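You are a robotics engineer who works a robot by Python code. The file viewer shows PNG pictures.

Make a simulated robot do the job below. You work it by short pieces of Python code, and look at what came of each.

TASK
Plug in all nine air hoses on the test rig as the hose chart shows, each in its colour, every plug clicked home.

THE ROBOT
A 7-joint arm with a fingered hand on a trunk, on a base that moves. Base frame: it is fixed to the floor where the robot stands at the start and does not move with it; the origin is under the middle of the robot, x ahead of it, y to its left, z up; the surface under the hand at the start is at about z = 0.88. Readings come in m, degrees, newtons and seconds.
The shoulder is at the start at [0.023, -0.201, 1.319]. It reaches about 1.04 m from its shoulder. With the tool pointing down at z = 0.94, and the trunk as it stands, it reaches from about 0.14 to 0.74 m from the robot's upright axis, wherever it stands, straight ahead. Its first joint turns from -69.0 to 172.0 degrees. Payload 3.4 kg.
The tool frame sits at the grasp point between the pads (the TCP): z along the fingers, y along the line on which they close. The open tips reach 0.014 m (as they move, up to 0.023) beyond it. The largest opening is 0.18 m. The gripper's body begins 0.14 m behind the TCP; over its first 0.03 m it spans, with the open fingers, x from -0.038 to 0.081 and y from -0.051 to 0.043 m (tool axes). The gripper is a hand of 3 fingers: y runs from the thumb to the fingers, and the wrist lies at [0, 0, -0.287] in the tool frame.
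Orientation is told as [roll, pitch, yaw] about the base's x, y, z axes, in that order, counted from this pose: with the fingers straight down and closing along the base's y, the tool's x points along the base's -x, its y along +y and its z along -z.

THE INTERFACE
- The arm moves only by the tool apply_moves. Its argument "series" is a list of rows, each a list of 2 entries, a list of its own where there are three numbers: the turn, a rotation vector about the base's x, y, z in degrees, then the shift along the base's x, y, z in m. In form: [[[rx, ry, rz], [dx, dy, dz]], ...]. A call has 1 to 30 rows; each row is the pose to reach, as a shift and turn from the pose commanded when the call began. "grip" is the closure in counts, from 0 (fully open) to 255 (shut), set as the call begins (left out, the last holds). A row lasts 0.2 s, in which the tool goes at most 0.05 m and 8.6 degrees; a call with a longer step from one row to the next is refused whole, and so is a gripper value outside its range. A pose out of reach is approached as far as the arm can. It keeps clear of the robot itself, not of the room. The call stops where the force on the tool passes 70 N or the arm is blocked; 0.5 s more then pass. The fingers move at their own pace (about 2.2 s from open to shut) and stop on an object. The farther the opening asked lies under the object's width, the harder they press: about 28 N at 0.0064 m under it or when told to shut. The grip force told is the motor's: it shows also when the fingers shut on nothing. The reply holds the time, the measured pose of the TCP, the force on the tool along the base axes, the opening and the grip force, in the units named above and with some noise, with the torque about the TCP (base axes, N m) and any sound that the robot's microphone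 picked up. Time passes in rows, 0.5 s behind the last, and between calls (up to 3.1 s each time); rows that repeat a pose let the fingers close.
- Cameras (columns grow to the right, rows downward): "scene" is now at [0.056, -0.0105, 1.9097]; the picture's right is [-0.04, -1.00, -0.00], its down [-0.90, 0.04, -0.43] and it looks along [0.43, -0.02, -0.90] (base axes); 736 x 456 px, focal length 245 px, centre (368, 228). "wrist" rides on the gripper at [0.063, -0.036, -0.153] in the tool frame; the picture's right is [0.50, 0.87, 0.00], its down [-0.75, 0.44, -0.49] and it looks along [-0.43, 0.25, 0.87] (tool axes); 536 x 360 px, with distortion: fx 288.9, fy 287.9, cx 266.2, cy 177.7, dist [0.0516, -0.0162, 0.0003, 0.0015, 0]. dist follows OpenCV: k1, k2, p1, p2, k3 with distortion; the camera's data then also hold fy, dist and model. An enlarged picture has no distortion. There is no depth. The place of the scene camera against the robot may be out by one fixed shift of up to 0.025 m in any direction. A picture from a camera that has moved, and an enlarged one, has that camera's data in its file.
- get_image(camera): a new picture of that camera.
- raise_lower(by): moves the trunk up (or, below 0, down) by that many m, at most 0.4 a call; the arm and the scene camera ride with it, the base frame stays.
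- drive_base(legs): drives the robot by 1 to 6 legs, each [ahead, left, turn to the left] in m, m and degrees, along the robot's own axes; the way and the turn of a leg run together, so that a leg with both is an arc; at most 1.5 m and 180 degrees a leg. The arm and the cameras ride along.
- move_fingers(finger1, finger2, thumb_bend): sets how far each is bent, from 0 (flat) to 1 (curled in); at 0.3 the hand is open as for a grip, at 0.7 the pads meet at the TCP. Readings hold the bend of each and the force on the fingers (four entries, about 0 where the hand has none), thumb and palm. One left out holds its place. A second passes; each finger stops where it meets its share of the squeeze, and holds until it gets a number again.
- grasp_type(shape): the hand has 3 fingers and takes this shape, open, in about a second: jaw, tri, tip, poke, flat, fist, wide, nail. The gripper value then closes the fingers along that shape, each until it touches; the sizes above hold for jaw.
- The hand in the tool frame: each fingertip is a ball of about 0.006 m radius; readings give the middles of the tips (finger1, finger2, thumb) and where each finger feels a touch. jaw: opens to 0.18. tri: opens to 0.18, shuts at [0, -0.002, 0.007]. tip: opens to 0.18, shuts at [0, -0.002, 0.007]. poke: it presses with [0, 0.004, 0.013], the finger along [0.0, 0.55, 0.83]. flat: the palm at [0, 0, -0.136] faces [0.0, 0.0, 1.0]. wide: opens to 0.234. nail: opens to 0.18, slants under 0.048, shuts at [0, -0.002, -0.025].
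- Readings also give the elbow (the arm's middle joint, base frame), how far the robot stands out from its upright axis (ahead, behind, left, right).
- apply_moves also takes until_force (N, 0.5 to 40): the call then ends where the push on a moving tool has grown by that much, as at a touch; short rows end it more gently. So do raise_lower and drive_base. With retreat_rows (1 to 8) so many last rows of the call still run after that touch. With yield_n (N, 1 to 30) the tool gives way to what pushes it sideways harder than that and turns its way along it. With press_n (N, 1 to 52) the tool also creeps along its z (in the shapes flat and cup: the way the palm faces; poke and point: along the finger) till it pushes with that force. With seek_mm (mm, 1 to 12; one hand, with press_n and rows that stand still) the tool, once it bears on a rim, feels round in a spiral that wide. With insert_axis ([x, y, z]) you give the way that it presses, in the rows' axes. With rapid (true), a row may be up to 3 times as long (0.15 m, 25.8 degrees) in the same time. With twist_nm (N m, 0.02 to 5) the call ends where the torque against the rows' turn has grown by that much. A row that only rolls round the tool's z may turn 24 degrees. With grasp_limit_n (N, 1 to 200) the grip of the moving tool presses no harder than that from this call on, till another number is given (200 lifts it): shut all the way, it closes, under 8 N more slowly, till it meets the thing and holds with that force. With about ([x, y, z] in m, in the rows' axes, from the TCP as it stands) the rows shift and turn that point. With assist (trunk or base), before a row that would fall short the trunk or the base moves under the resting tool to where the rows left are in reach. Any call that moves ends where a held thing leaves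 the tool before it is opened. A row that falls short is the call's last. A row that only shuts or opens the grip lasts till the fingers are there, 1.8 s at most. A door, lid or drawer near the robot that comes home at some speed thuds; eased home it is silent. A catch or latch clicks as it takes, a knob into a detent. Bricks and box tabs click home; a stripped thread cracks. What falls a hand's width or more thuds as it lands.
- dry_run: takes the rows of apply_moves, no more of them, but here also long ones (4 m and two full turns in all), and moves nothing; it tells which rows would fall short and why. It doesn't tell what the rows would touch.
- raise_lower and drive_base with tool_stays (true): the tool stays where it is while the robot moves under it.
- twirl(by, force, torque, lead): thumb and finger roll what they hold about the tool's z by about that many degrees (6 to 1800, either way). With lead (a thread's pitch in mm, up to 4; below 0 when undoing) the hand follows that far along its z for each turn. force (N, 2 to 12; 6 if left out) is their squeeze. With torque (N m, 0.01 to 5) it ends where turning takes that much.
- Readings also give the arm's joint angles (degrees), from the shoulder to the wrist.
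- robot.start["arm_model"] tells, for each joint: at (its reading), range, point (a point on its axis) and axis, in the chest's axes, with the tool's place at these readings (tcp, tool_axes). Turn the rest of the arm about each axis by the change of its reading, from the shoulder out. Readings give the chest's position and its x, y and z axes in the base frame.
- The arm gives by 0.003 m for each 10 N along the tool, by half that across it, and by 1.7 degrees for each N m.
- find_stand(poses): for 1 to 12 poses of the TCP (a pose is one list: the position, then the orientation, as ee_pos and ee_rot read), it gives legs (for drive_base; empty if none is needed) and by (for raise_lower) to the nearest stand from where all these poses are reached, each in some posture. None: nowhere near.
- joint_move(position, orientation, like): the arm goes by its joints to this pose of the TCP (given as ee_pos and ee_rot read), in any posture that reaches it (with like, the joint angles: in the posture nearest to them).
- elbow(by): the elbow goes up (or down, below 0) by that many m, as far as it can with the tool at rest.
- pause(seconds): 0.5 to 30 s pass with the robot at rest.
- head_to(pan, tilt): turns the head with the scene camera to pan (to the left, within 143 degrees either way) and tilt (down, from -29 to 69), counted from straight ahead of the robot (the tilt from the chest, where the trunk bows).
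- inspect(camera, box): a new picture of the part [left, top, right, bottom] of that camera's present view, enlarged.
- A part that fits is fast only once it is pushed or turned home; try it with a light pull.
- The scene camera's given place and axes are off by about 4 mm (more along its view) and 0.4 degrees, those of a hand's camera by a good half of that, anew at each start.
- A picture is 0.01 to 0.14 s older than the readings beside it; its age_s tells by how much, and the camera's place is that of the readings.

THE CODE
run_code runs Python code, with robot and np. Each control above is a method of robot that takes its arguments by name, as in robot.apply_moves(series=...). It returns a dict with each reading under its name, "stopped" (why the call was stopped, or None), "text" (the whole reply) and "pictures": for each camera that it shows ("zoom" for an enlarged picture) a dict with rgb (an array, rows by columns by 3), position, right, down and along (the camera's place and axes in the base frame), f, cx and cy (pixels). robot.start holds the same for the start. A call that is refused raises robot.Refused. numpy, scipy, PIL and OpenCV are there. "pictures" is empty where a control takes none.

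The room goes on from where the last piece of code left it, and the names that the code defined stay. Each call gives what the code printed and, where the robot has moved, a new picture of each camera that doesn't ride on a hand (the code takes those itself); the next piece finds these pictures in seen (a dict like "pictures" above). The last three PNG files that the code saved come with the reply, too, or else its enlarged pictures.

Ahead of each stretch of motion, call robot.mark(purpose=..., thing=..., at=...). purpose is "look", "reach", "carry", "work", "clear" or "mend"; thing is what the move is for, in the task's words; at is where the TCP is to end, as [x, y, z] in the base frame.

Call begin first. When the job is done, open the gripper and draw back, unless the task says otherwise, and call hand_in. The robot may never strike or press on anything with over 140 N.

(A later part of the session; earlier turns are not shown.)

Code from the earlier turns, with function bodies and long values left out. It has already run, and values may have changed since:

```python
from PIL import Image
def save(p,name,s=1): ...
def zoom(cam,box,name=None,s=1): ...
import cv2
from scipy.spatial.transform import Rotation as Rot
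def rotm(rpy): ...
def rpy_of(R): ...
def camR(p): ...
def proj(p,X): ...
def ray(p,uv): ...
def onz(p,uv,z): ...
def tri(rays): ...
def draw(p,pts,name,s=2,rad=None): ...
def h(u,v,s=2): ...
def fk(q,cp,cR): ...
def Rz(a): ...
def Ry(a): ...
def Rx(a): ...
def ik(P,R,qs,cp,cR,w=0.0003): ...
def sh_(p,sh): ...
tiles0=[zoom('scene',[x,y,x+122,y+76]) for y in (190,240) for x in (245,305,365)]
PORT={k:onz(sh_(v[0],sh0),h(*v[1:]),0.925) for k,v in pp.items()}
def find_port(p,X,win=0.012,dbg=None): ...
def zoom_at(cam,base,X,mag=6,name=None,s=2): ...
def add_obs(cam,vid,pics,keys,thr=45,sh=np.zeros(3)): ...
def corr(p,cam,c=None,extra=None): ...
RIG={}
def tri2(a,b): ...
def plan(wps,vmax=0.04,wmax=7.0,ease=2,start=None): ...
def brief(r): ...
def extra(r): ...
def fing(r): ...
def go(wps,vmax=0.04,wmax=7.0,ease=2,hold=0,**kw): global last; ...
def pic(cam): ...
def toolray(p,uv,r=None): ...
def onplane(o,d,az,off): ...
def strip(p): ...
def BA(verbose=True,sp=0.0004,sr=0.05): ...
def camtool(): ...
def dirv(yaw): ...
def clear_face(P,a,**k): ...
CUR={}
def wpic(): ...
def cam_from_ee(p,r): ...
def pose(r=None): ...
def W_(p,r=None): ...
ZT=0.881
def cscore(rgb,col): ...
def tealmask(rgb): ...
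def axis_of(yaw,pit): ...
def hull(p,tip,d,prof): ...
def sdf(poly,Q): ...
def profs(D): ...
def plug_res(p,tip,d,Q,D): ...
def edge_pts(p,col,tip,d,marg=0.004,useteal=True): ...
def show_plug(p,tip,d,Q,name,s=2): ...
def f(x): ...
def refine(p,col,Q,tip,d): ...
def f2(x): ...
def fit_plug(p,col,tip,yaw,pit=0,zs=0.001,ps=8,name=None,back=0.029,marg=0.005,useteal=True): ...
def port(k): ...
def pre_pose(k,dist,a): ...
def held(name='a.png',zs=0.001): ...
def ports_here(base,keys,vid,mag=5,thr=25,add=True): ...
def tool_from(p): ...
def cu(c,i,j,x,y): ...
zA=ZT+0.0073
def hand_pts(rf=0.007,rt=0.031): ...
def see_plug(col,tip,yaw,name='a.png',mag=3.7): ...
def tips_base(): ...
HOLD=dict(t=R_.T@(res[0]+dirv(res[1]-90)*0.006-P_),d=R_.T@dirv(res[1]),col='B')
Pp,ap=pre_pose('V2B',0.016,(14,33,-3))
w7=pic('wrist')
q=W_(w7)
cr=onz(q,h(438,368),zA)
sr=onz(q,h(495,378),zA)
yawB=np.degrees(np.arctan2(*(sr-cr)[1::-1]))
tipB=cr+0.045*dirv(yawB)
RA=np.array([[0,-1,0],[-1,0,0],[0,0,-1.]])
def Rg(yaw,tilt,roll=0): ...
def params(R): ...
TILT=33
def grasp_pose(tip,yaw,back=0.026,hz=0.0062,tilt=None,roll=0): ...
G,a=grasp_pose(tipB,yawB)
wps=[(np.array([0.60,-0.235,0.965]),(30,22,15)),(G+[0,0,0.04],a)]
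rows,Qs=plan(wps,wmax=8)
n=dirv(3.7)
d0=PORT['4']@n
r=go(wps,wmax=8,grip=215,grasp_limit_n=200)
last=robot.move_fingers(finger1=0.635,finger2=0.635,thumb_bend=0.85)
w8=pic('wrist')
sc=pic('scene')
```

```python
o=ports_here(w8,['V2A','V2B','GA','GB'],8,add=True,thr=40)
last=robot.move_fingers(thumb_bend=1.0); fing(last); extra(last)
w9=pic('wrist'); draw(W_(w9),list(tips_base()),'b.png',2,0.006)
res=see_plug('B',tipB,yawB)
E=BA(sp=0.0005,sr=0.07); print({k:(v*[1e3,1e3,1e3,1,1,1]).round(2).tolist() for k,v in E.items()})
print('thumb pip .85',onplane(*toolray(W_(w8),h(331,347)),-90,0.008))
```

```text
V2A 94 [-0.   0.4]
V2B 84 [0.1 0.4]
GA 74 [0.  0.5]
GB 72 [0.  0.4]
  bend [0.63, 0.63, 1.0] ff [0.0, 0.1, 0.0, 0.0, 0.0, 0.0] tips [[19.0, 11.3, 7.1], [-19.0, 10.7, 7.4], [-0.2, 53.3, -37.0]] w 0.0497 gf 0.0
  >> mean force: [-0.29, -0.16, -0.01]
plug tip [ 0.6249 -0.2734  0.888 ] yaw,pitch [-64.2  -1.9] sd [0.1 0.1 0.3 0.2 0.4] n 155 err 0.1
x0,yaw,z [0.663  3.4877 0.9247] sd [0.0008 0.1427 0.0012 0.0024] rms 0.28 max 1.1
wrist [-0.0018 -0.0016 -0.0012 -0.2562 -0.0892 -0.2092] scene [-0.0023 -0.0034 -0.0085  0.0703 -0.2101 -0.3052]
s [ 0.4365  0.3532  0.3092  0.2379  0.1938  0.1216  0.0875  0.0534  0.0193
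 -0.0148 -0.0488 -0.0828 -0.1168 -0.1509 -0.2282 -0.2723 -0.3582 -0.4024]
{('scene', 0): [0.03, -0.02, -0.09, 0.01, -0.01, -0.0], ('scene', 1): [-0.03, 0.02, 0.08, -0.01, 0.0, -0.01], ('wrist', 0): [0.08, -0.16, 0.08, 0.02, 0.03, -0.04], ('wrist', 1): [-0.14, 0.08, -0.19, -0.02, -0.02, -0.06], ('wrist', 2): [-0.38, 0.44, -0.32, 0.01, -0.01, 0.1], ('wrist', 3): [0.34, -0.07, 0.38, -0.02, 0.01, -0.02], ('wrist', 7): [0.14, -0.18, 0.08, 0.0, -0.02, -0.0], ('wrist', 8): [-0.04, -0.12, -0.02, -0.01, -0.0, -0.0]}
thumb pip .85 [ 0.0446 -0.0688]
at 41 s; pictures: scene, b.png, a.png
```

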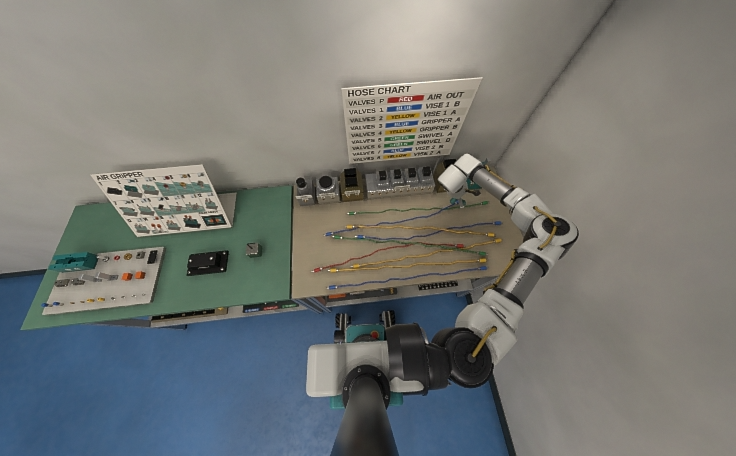

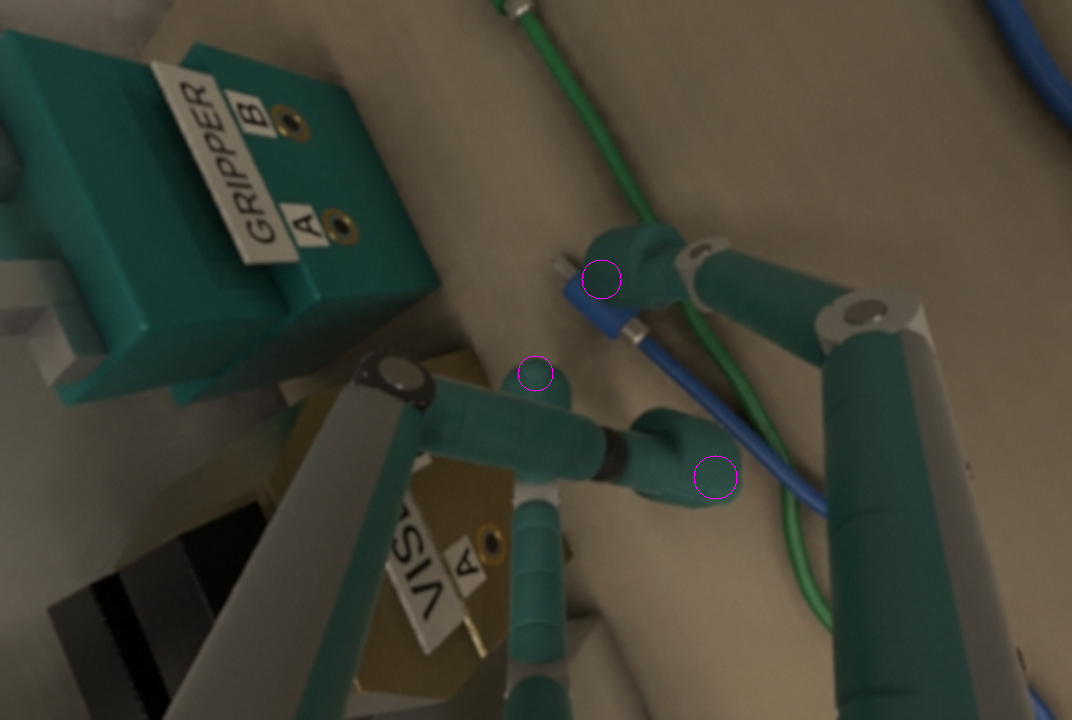

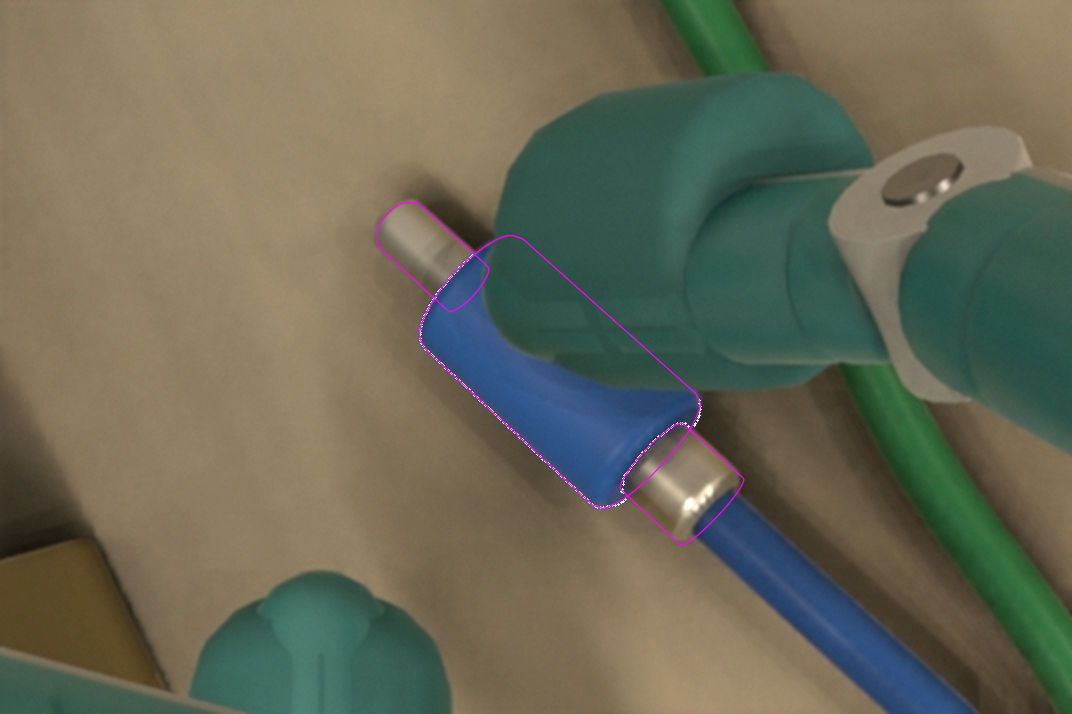

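```python
TILT=27; ZP=0.925; RIG['yaw']=3.55
G,a=grasp_pose(res[0],res[1],back=0.028); print(G)
r=go([(G+[0,0,0.018],a)],vmax=0.012,ease=1); 
r=go([(G+[0,0,0.004],a),(G+[0,0,-0.004],a)],vmax=0.004,ease=0,until_force=5); fing(r); print((tips_base()[:2,2]-ZT).round(4))
zt=zoom('wrist',[210,100,354,196],'b.png',2)
last=robot.move_fingers(finger1=0.69,finger2=0.69); brief(last); fing(last); extra(last); print((tips_base()[:2,2]-ZT).round(4))
def held(name='a.png',zs=0.001,ps=8):
    P_,R_=pose(); d=R_@HOLD['d']; z=zoom('wrist',[200,100,344,196]); CUR['z']=W_(z)
    t,y,pt=fit_plug(CUR['z'],HOLD['col'],P_+R_@HOLD['t'],np.degrees(np.arctan2(d[1],d[0])),np.degrees(np.arcsin(d[2])),zs=zs,ps=ps,name=name,back=0.026)
    HOLD['t']=R_.T@(t-P_); HOLD['d']=R_.T@axis_of(y,pt); print('  in hand',(HOLD['t']*1e3).round(1),'mid',((HOLD['t']-0.026*HOLD['d'])*1e3).round(1),'rel yaw',round(y-params(R_)[0],1)); return t,y,pt
P_,R_=pose(); HOLD=dict(t=R_.T@(res[0]-P_),d=R_.T@dirv(res[1]),col='B'); held()
```

```text
[ 0.6139475  -0.25070792  0.89706048]
t 41.8 pos [ 0.6142 -0.2519  0.9157] ytr [-64.   26.8   0.1] F [-0.8, -0.8, -1.1] T [0.01, 0.02, 0.01] stop None q [90, 52, -108, 71, -113, 71, 91] elb [0.25, -0.25, 1.31]
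  >> joints allow a turn about the tool's z of: [80.0, -260.0]
t 43.7 pos [ 0.615  -0.2494  0.9008] ytr [-64.4  26.9  -0.2] F [-1.7, 0.6, 2.7] T [0.01, 0.07, 0.02] stop stopped in row 6: the force on the tool changed by as much as was asked; the commanded pose now lies on the row's line, as far along as the tool got q [88, 51, -108, 70, -113, 70, 92] elb [0.26, -0.26, 1.3]
  >> joints allow a turn about the tool's z of: [80.0, -260.0]
  >> stopped in row 6: the force on the tool changed by as much as was asked; the commanded pose now lies on the row's line, as far along as the tool got
  bend [0.64, 0.63, 1.0] ff [0.0, 0.0, 0.0, 0.0, 0.0, 0.0] tips [[18.3, 10.2, 6.9], [-18.9, 12.1, 6.6], [-0.2, 53.3, -37.0]] w 0.0505 gf 0.1
[0.0091 0.0084]
t 44.8 pos [ 0.6137 -0.2513  0.8998] ytr [-64.3  27.   -0.3] F [-0.1, 1.0, 0.9] T [-0.02, 0.04, -0.02] stop None q [88, 51, -108, 70, -114, 70, 92] elb [0.25, -0.25, 1.3]
  bend [0.68, 0.67, 1.0] ff [10.9, 10.9, 0.0, 0.1, 0.1, 0.0] tips [[11.6, 4.5, 8.4], [-11.8, 4.1, 8.5], [-0.2, 53.3, -37.0]] w 0.0535 gf 11.1
  >> mean force: [-0.39, 0.68, 1.6]
  >> touch: [[0.007, 0.004, 0.0087], [-0.0075, 0.004, 0.0094], -]
[0.0093 0.0093]
plug tip [ 0.6248 -0.2806  0.889 ] yaw,pitch [-69.   -0.7] sd [0.1 0.1 0.2 0.4 0.8] n 138 err 0.15
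  in hand [  2.6 -22.9  23.8] mid [ 0.5  0.1 11.8] rel yaw -4.7
at 45 s; pictures: scene, b.png, a.png
```

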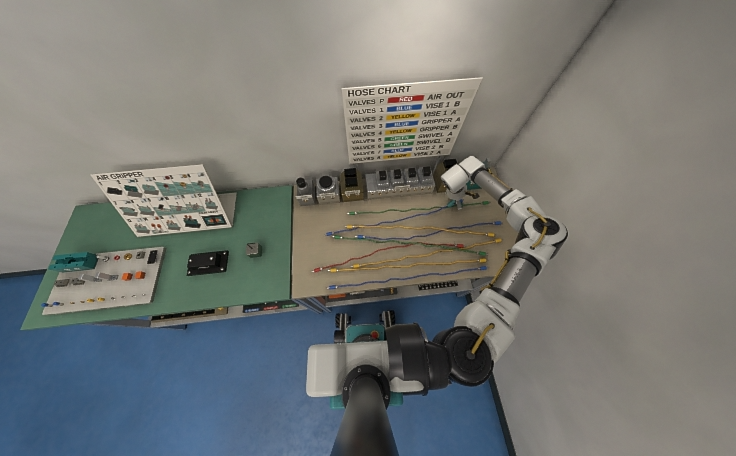

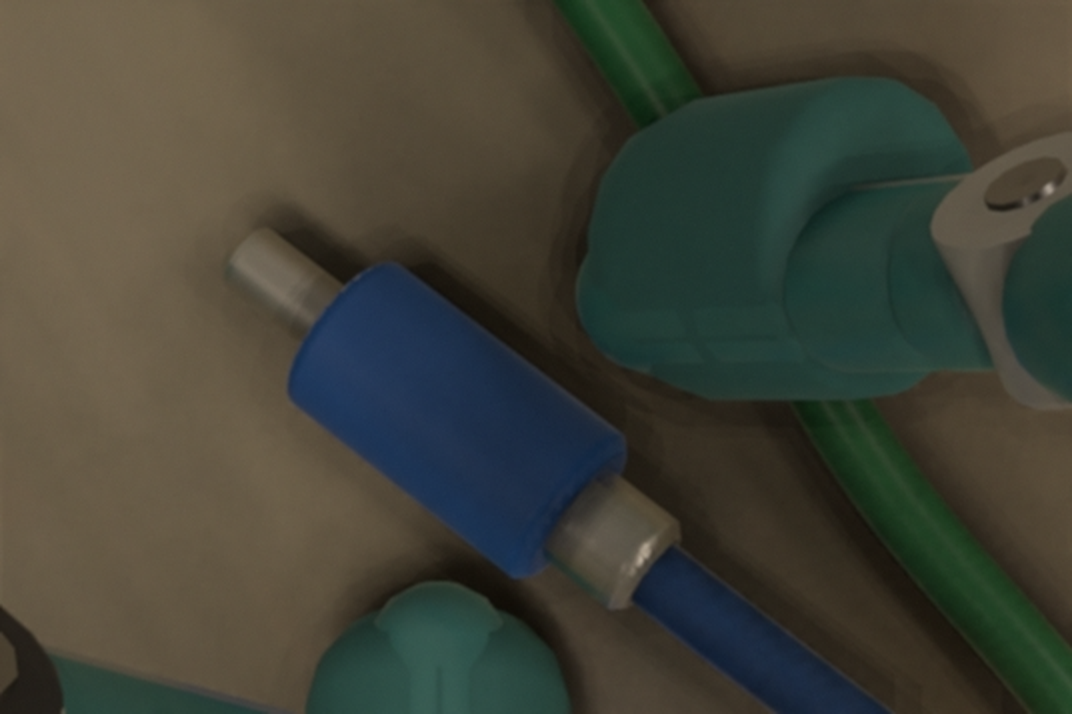

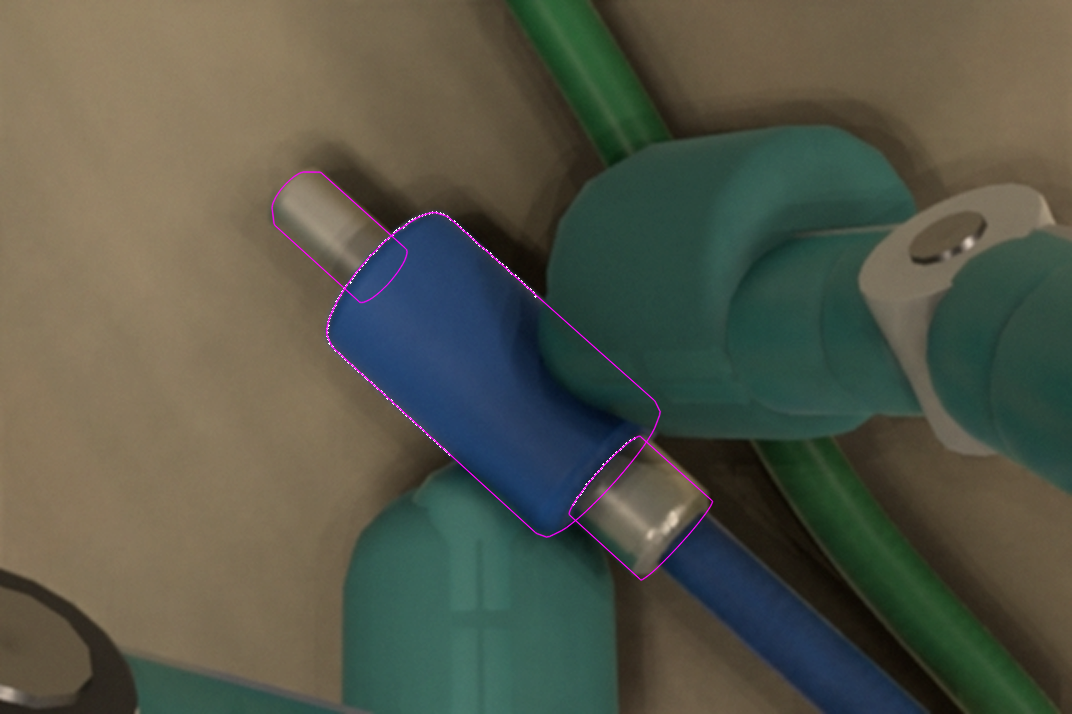

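```python
robot.mark(purpose='carry',thing='blue hose plug to VISE 2 B',at=[0.662,-0.232,0.934])
r=go([(P_+[0.002,0.004,0.034],(-55,27,0))],vmax=0.012,ease=1,hold=1); fing(r)
if r['stopped'] is None: held(zs=0.003)
```

```text
t 46.3 pos [ 0.6171 -0.246   0.9338] ytr [-55.   27.1   0.2] F [0.3, 0.4, 1.0] T [0.02, -0.04, 0.01] stop None q [91, 55, -107, 76, -114, 69, 84] elb [0.23, -0.27, 1.32]
  >> touch: [[0.0071, 0.0047, 0.0091], [-0.0075, 0.0052, 0.01], -]
  >> joints allow a turn about the tool's z of: [90.0, -260.0]
  bend [0.67, 0.67, 1.0] ff [11.7, 11.5, 0.1, 0.0, 0.1, 0.0] tips [[9.6, 4.4, 8.8], [-10.9, 5.7, 8.8], [-0.2, 53.3, -37.0]] w 0.0524 gf 11.6
plug tip [ 0.6324 -0.2723  0.923 ] yaw,pitch [-60.3   1.2] sd [0.1 0.1 0.2 0.5 0.9] n 135 err 0.1
  in hand [  2.6 -22.1  23.4] mid [ 0.2  1.2 12.1] rel yaw -5.3
at 46 s; pictures: scene, a.png
```

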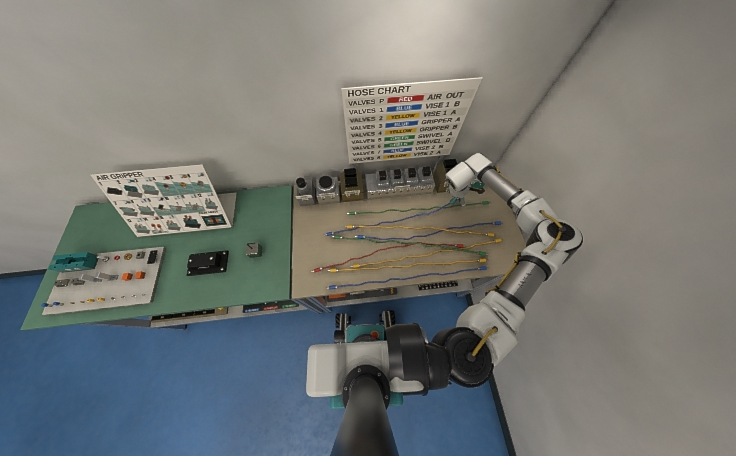

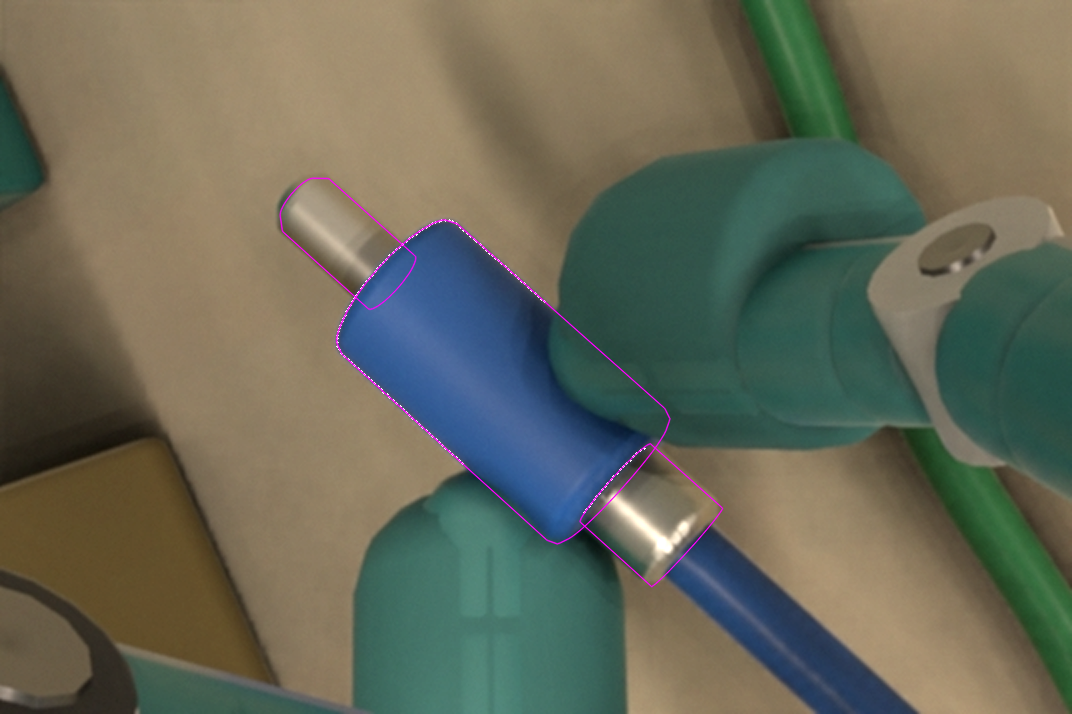

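```python
P_,R_=pose()
Pp,ap=pre_pose('V2B',0.014,(11,26,0))
r=go([((P_+Pp)/2+[-0.008,0,0.001],(-20,26.5,0)),(Pp,ap)],vmax=0.02,ease=1,hold=1); fing(r)
if r['stopped'] is None: res=held(zs=0.003); print('to port',((port('V2B')-res[0])*1e3).round(1))
w10=pic('wrist'); save(w10,'b.png',2)
```

```text
t 48.7 pos [ 0.6239 -0.2361  0.9382] ytr [-3.1 26.2  0. ] F [0.5, 0.4, -0.4] T [0.02, -0.02, -0.01] stop stopped in row 11: the held thing left the tool; the commanded pose is now the measured one q [88, 67, -105, 77, -95, 48, 17] elb [0.17, -0.32, 1.31]
  >> joints allow a turn about the tool's z of: [150.0, -180.0]
  >> stopped in row 11: the held thing left the tool; the commanded pose is now the measured one
  bend [0.69, 0.69, 1.0] ff [0.0, 0.0, 0.0, 0.0, 0.0, 0.0] tips [[6.9, 4.8, 7.1], [-7.3, 3.8, 7.1], [-0.2, 53.3, -37.0]] w 0.0521 gf 0.1
at 49 s; pictures: scene, b.png
```

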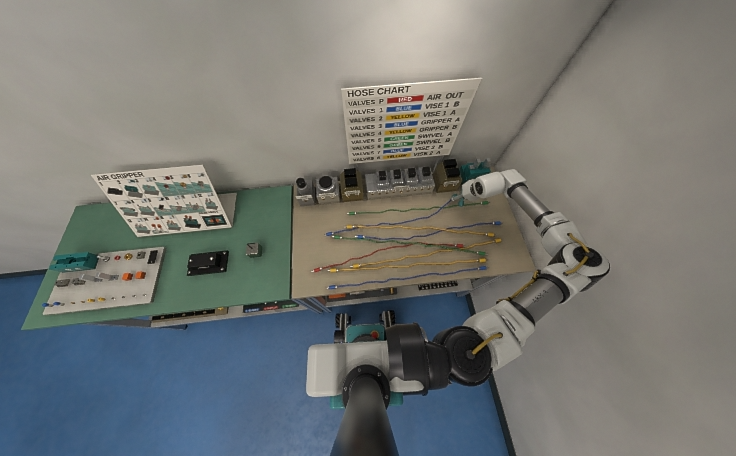

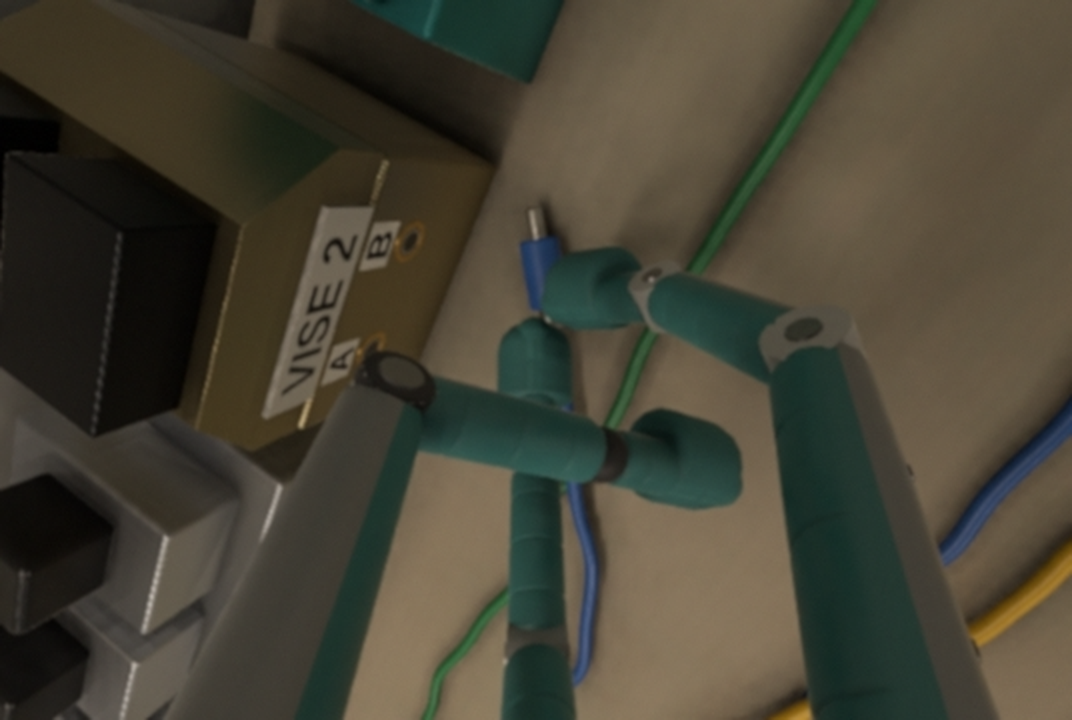

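```python
def ortho(ps,x0=0.2,x1=0.74,y0=-0.52,y1=0.56,res=0.00075,z=0.885):
    ys=np.arange(y1,y0,-res); xs=np.arange(x1,x0,-res); Y,X=np.meshgrid(ys,xs); out=np.zeros(X.shape+(3,),np.uint8)
    for p in ps:
        uv=proj(p,np.c_[X.ravel(),Y.ravel(),np.full(X.size,z)]).reshape(X.shape+(2,)).astype(np.float32); H,Wd=p['rgb'].shape[:2]
        m=(uv[...,0]>=0)&(uv[...,0]<=Wd-1)&(uv[...,1]>=0)&(uv[...,1]<=H-1); im=cv2.remap(p['rgb'],uv[...,0],uv[...,1],cv2.INTER_CUBIC); out[m]=im[m]
    return out
def grid(im,x0=0.2,x1=0.74,y0=-0.52,y1=0.56,res=0.00075):
    im=im.copy()
    for x in np.arange(0.2,0.75,0.1):
        v=int((x1-x)/res); cv2.line(im,(0,v),(14,v),(255,255,255),1); cv2.putText(im,'%.1f'%x,(16,v+4),0,0.45,(255,255,255),1)
        for y in np.arange(-0.5,0.55,0.1): cv2.drawMarker(im,(int((y1-y)/res),v),(255,255,255),cv2.MARKER_CROSS,5,1)
    for y in np.arange(-0.5,0.55,0.1): cv2.putText(im,'%.1f'%y,(int((y1-y)/res)-14,im.shape[0]-6),0,0.45,(255,255,255),1)
    return im
def table(name='c.png'):
    T=[corr(zoom('scene',[x,y,x+122,y+76]),'scene') for y in (234,170) for x in (292,350,410)]
    CUR['T']=T; im=ortho(T); CUR['o']=im
    if name: Image.fromarray(grid(im)).save(name)
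    return im
o0=ortho([corr(t,'scene') for t in tiles0]); o1=table('a.png')
mix=(o0.astype(float)*0.45+o1*0.55).astype(np.uint8); Image.fromarray(grid(mix)).save('b.png')
```

```text
at 49 s; pictures: a.png, b.png
```

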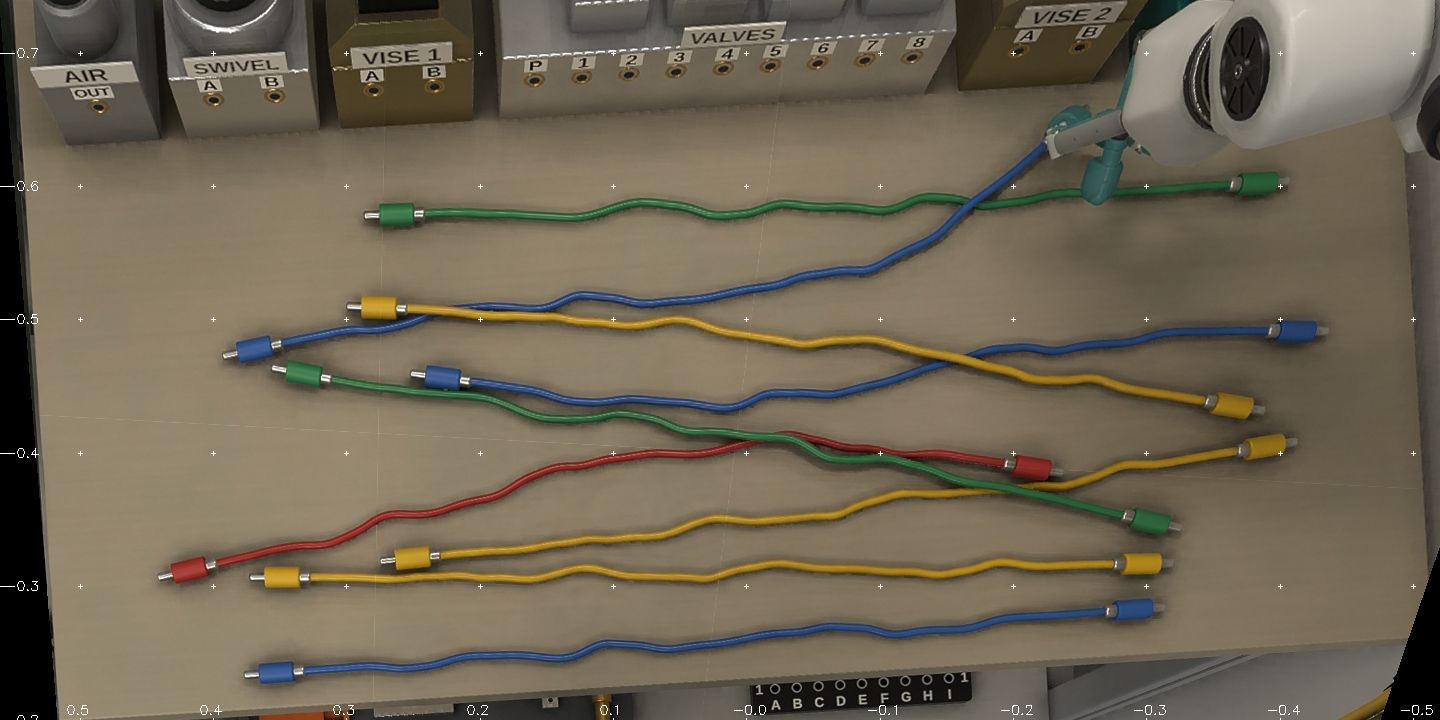

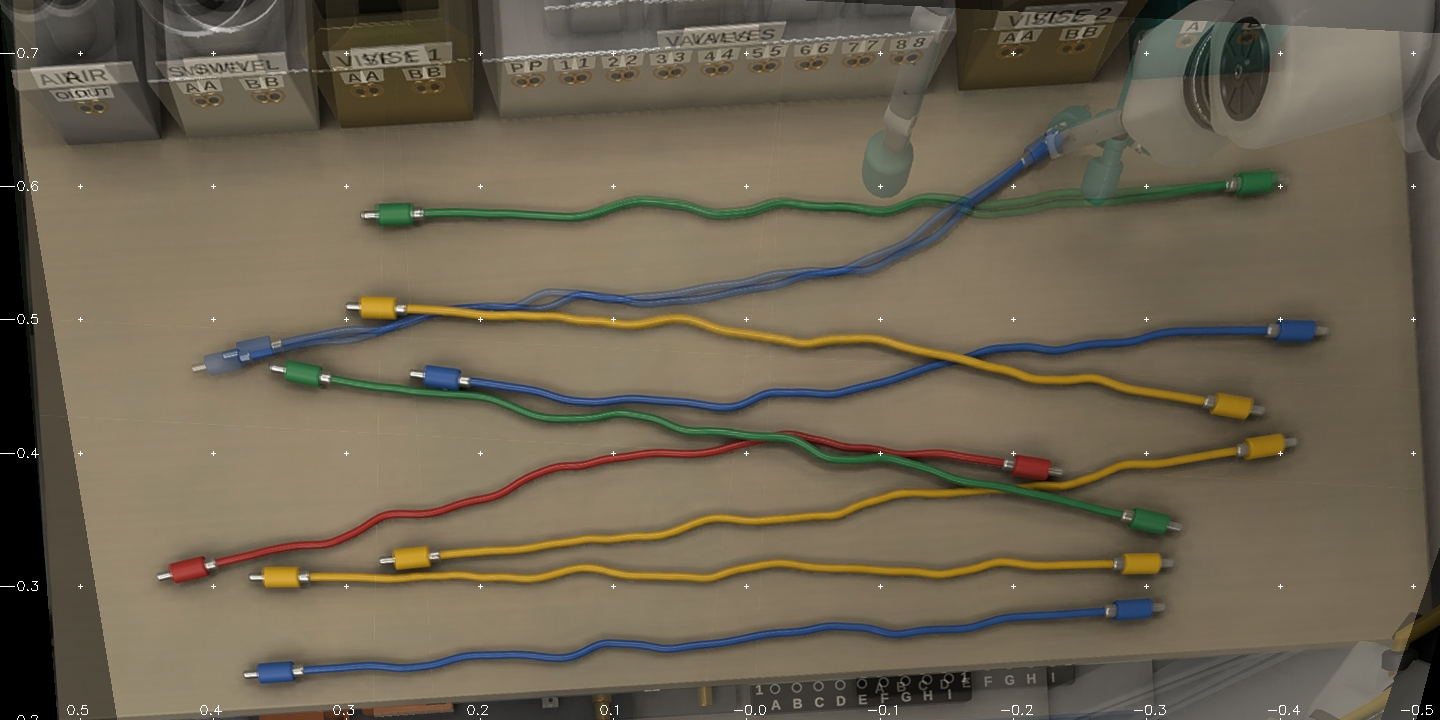

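```python
q=corr(w10,'wrist'); t_=onz(q,h(535,208),zA); b_=onz(q,h(548,308),zA); yawB=np.degrees(np.arctan2(*(t_-b_)[1::-1])); print(t_,b_,yawB,np.linalg.norm(t_-b_))
w10b=pic('wrist'); q=W_(w10b); save(w10b,'b.png',2)
res=see_plug('B',t_,yawB)
```

```text
[ 0.65690845 -0.25556797  0.8883    ] [ 0.63409402 -0.22603312  0.8883    ] -52.315420925483345 0.03732031074445308
plug tip [ 0.6579 -0.2531  0.8888] yaw,pitch [-49.6  -1.2] sd [0.1 0.2 0.4 0.3 0.6] n 176 err 0.15
at 49 s; pictures: b.png, a.png
```

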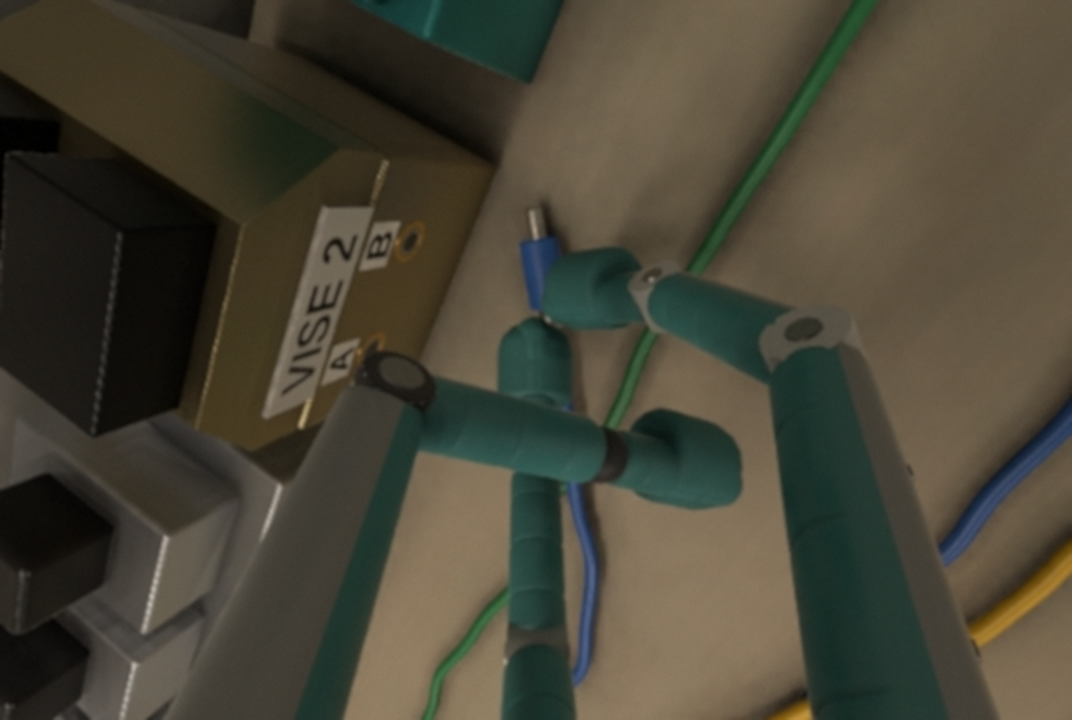

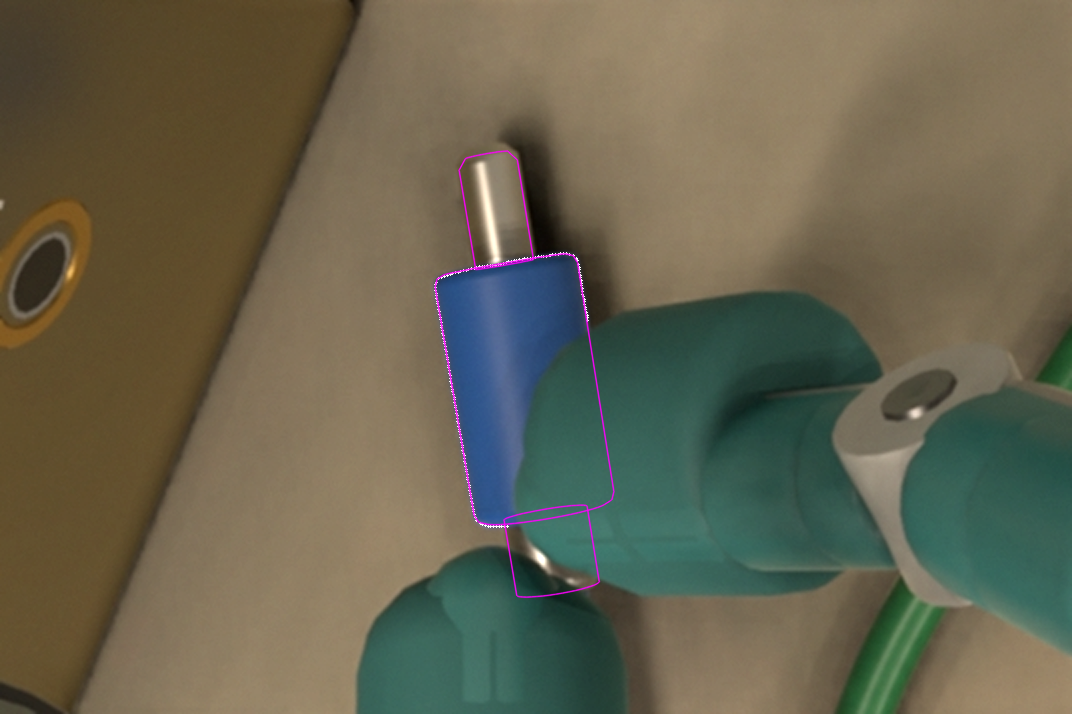

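```python
def hand_pts(rf=0.02,rt=None):
    out={}
    for nm,az,r in(('f1',30,rf),('f2',150,rf)):
        e=np.array([np.cos(np.radians(az)),np.sin(np.radians(az)),0])
        out[nm+'tip']=(e*r+[0,0,0.007],0.0065); out[nm+'dip']=(e*(0.0455+(r-0.02)*0.85)+[0,0,-0.022],0.007); out[nm+'pip']=(e*(0.059+(r-0.02)*0.45)+[0,0,-0.072],0.009)
    out['thpip']=(np.array([0,-0.032,-0.068]),0.009); out['thtip']=(np.array([0,0.053,-0.037]),0.0065)
    out['cam']=(np.array([0.063,-0.036,-0.16]),0.025); return out
G,a=grasp_pose(res[0],res[1],back=0.023); clear_face(G,a)
robot.mark(purpose='mend',thing='blue hose plug that slipped',at=G.round(3).tolist())
last=robot.move_fingers(finger1=0.64,finger2=0.64); fing(last)
r=go([(G+[0,0,0.018],a)],vmax=0.012,ease=1,hold=1)
res=see_plug('B',res[0],res[1],name=None)
G,a=grasp_pose(res[0],res[1],back=0.023); print(G)
r=go([(G+[0,0,0.006],a),(G+[0,0,-0.004],a)],vmax=0.004,ease=0,until_force=5); fing(r); print((tips_base()[:2,2]-ZT).round(4))
zt=zoom('wrist',[210,100,354,196],'b.png',2)
last=robot.move_fingers(finger1=0.71,finger2=0.71); brief(last); fing(last); extra(last); print((tips_base()[:2,2]-ZT).round(4))
P_,R_=pose(); HOLD=dict(t=R_.T@(res[0]+0.004*dirv(res[1])-P_),d=R_.T@dirv(res[1]),col='B'); held()
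```

```text
f1tip [ 0.628 -0.245  0.886] clear 44.9
f1dip [ 0.595 -0.24   0.906] clear 76.8
f1pip [ 0.568 -0.226  0.948] clear 101.4
f2tip [ 0.654 -0.222  0.886] clear 17.2
f2dip [ 0.655 -0.189  0.906] clear 13.7
f2pip [ 0.646 -0.16   0.948] clear 19.6
thpip [ 0.643 -0.236  0.972] clear 26.5
thtip [ 0.603 -0.189  0.906] clear 66.0
cam [ 0.571 -0.248  1.056] clear 83.9
  bend [0.64, 0.64, 1.0] ff [0.0, 0.0, 0.0, 0.0, 0.0, 0.0] tips [[16.9, 10.4, 7.7], [-16.7, 10.0, 7.6], [-0.2, 53.3, -37.0]] w 0.0501 gf 0.1
t 51.6 pos [ 0.6445 -0.2385  0.9155] ytr [-49.1  27.   -0.2] F [0.2, -0.1, -0.8] T [0.02, 0.02, -0.01] stop None q [90, 52, -108, 70, -112, 64, 77] elb [0.25, -0.25, 1.31]
  >> joints allow a turn about the tool's z of: [100.0, -250.0]
plug tip [ 0.6588 -0.2529  0.889 ] yaw,pitch [-49.2  -1.3] sd [0.1 0.1 0.3 0.2 0.5] n 232 err 0.22
[ 0.64559317 -0.23767346  0.89706048]
t 53.5 pos [ 0.6453 -0.2397  0.9002] ytr [-49.7  27.3   0.2] F [1.8, -1.5, 6.6] T [0.0, 0.02, 0.02] stop stopped in row 6: the force on the tool changed by as much as was asked; the commanded pose now lies on the row's line, as far along as the tool got q [88, 51, -108, 69, -113, 62, 78] elb [0.25, -0.25, 1.3]
  >> touch: [[0.0136, 0.0157, 0.0163], [-0.0154, 0.0154, 0.0143], -]
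  >> joints allow a turn about the tool's z of: [100.0, -250.0]
  >> stopped in row 6: the force on the tool changed by as much as was asked; the commanded pose now lies on the row's line, as far along as the tool got
  bend [0.64, 0.64, 1.0] ff [3.3, 2.8, 0.0, 0.0, 0.0, 0.0] tips [[16.8, 11.4, 8.2], [-17.4, 11.0, 7.6], [-0.2, 53.3, -37.0]] w 0.0486 gf 2.6
[0.0066 0.0075]
t 54.5 pos [ 0.6457 -0.2372  0.899 ] ytr [-49.6  27.2   0. ] F [0.6, -0.2, 0.5] T [-0.03, 0.02, 0.0] stop None q [88, 51, -108, 69, -113, 62, 78] elb [0.25, -0.25, 1.3]
  bend [0.67, 0.67, 1.0] ff [4.3, 3.9, 0.1, 0.0, 0.1, 0.0] tips [[11.9, 4.0, 9.0], [-11.9, 4.3, 9.0], [-0.2, 53.3, -37.0]] w 0.054 gf 4.1
  >> mean force: [0.47, -0.39, 1.67]
  >> touch: [[0.0084, 0.0043, 0.0089], [-0.0082, 0.0027, 0.0098], -]
[0.0082 0.008 ]
plug tip [ 0.662  -0.2563  0.8902] yaw,pitch [-48.7  -2.8] sd [0.1 0.1 0.2 0.2 0.5] n 145 err 0.14
  in hand [ -0.  -18.3  19.3] mid [0.4 4.2 6.3] rel yaw 0.9
at 55 s; pictures: scene, b.png, a.png
```

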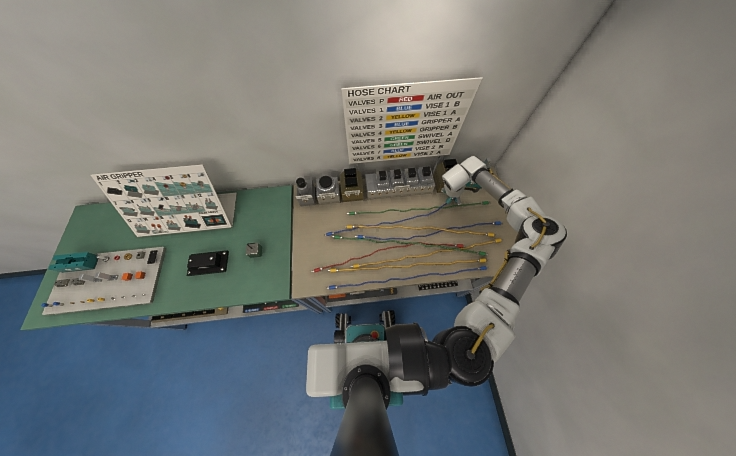

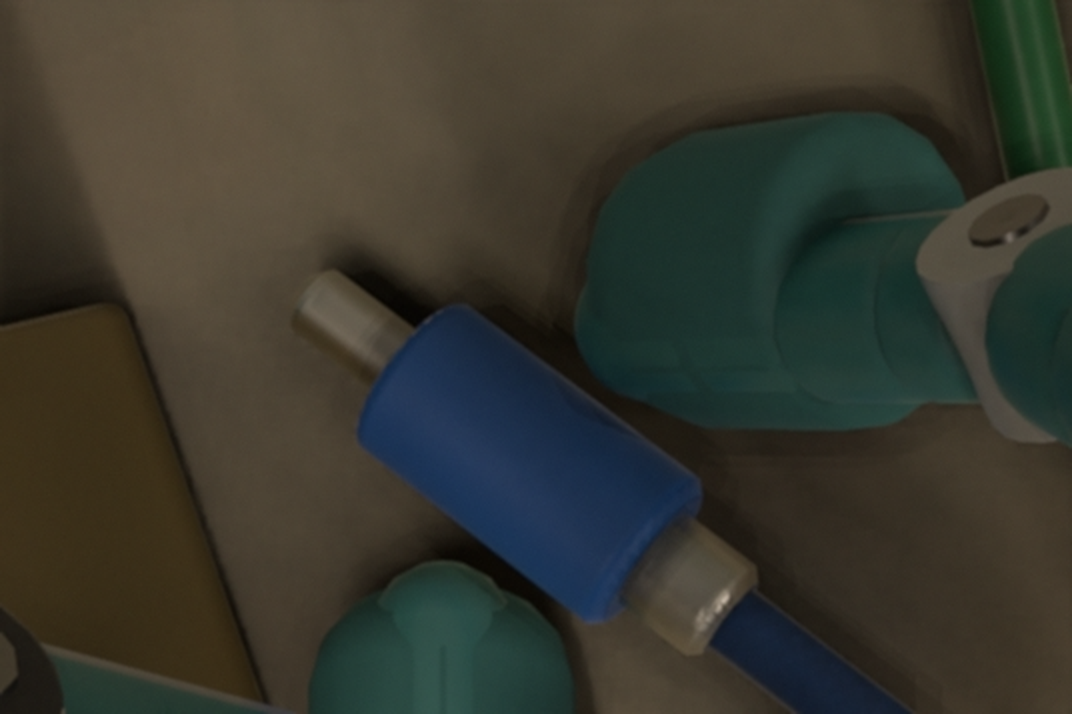

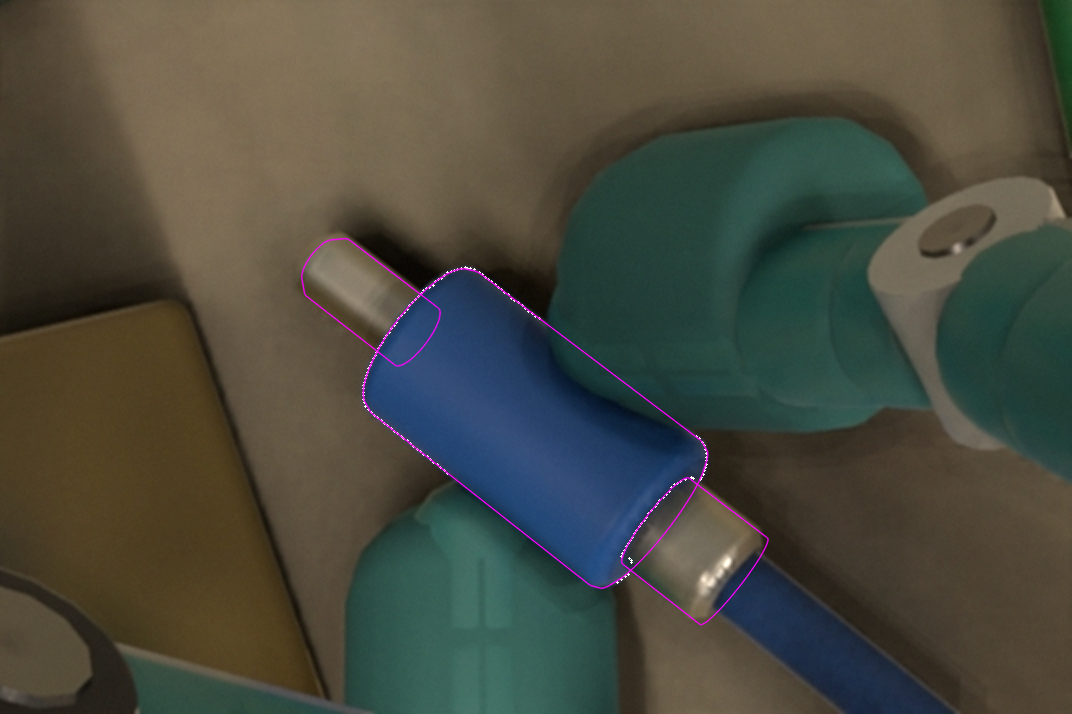

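```python
robot.mark(purpose='carry',thing='blue hose plug to VISE 2 B',at=[0.668,-0.23,0.934])
r=go([(P_+[-0.012,0,0.02],(-48,27,0)),(np.array([0.595,-0.245,0.935]),(-40,27,0))],vmax=0.015,ease=1,hold=2); fing(r)
if r['stopped'] is None: held(zs=0.003)
```

```text
t 56.5 pos [ 0.5955 -0.2461  0.9338] ytr [-40.   26.8   0.2] F [-0.9, 0.7, -0.8] T [0.02, -0.03, -0.01] stop None q [92, 63, -107, 84, -114, 63, 71] elb [0.19, -0.3, 1.32]
  >> mean force: [-0.22, 0.25, -0.46]
  >> touch: [[0.0071, 0.0055, 0.0106], [-0.008, 0.0045, 0.0082], -]
  >> joints allow a turn about the tool's z of: [100.0, -240.0]
  bend [0.67, 0.67, 1.0] ff [3.9, 3.9, 0.0, 0.0, 0.0, 0.0] tips [[11.6, 6.8, 9.3], [-11.9, 4.3, 9.0], [-0.2, 53.3, -37.0]] w 0.0529 gf 3.9
plug tip [ 0.6122 -0.2638  0.9275] yaw,pitch [-46.   5.] sd [0.1 0.1 0.3 0.2 0.4] n 135 err 0.2
  in hand [  2.8 -18.7  16.5] mid [0.2 5.3 6.9] rel yaw -6.0
at 57 s; pictures: scene, a.png
```

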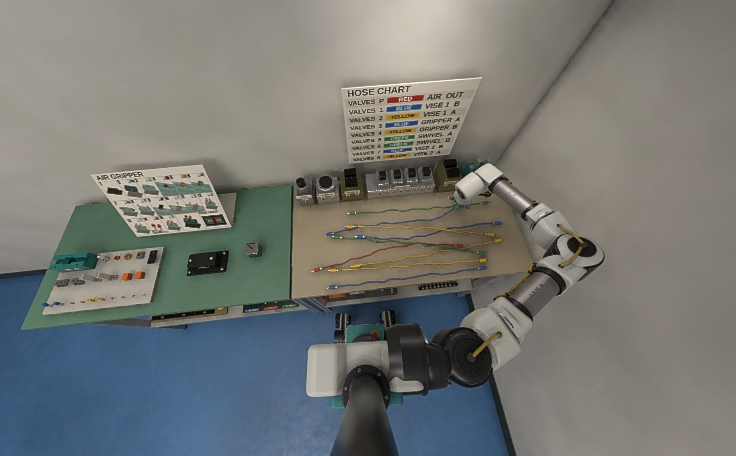

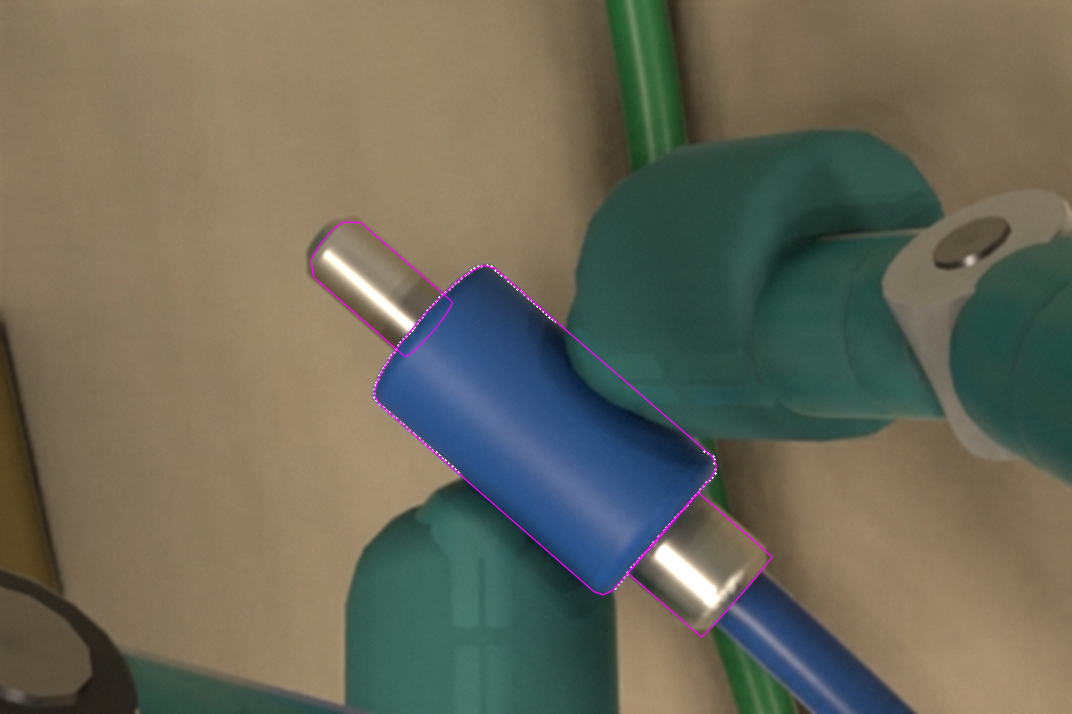

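```python
last=robot.move_fingers(finger1=0.72,finger2=0.72); brief(last); fing(last); extra(last)
held(zs=0.003)
```

```text
t 57.4 pos [ 0.5955 -0.246   0.9337] ytr [-40.   26.8   0.1] F [0.9, 0.2, -0.3] T [-0.01, 0.05, 0.01] stop None q [92, 63, -107, 84, -114, 63, 71] elb [0.19, -0.3, 1.32]
  bend [0.67, 0.69, 1.0] ff [7.8, 7.9, 0.1, 0.0, 0.0, 0.0] tips [[11.7, 2.9, 8.6], [-10.7, 0.0, 6.9], [-0.2, 53.3, -37.0]] w 0.0535 gf 8.0
  >> mean force: [0.37, -0.04, -0.3]
  >> touch: [[0.0074, 0.0034, 0.0081], [-0.0063, 0.0015, 0.0069], -]
plug tip [ 0.6121 -0.2667  0.9313] yaw,pitch [-50.1   7.9] sd [0.1 0.1 0.3 0.3 0.6] n 133 err 0.2
  in hand [  5.2 -22.2  13.8] mid [0.6 2.1 5.6] rel yaw -10.1
at 58 s; pictures: scene, a.png
```

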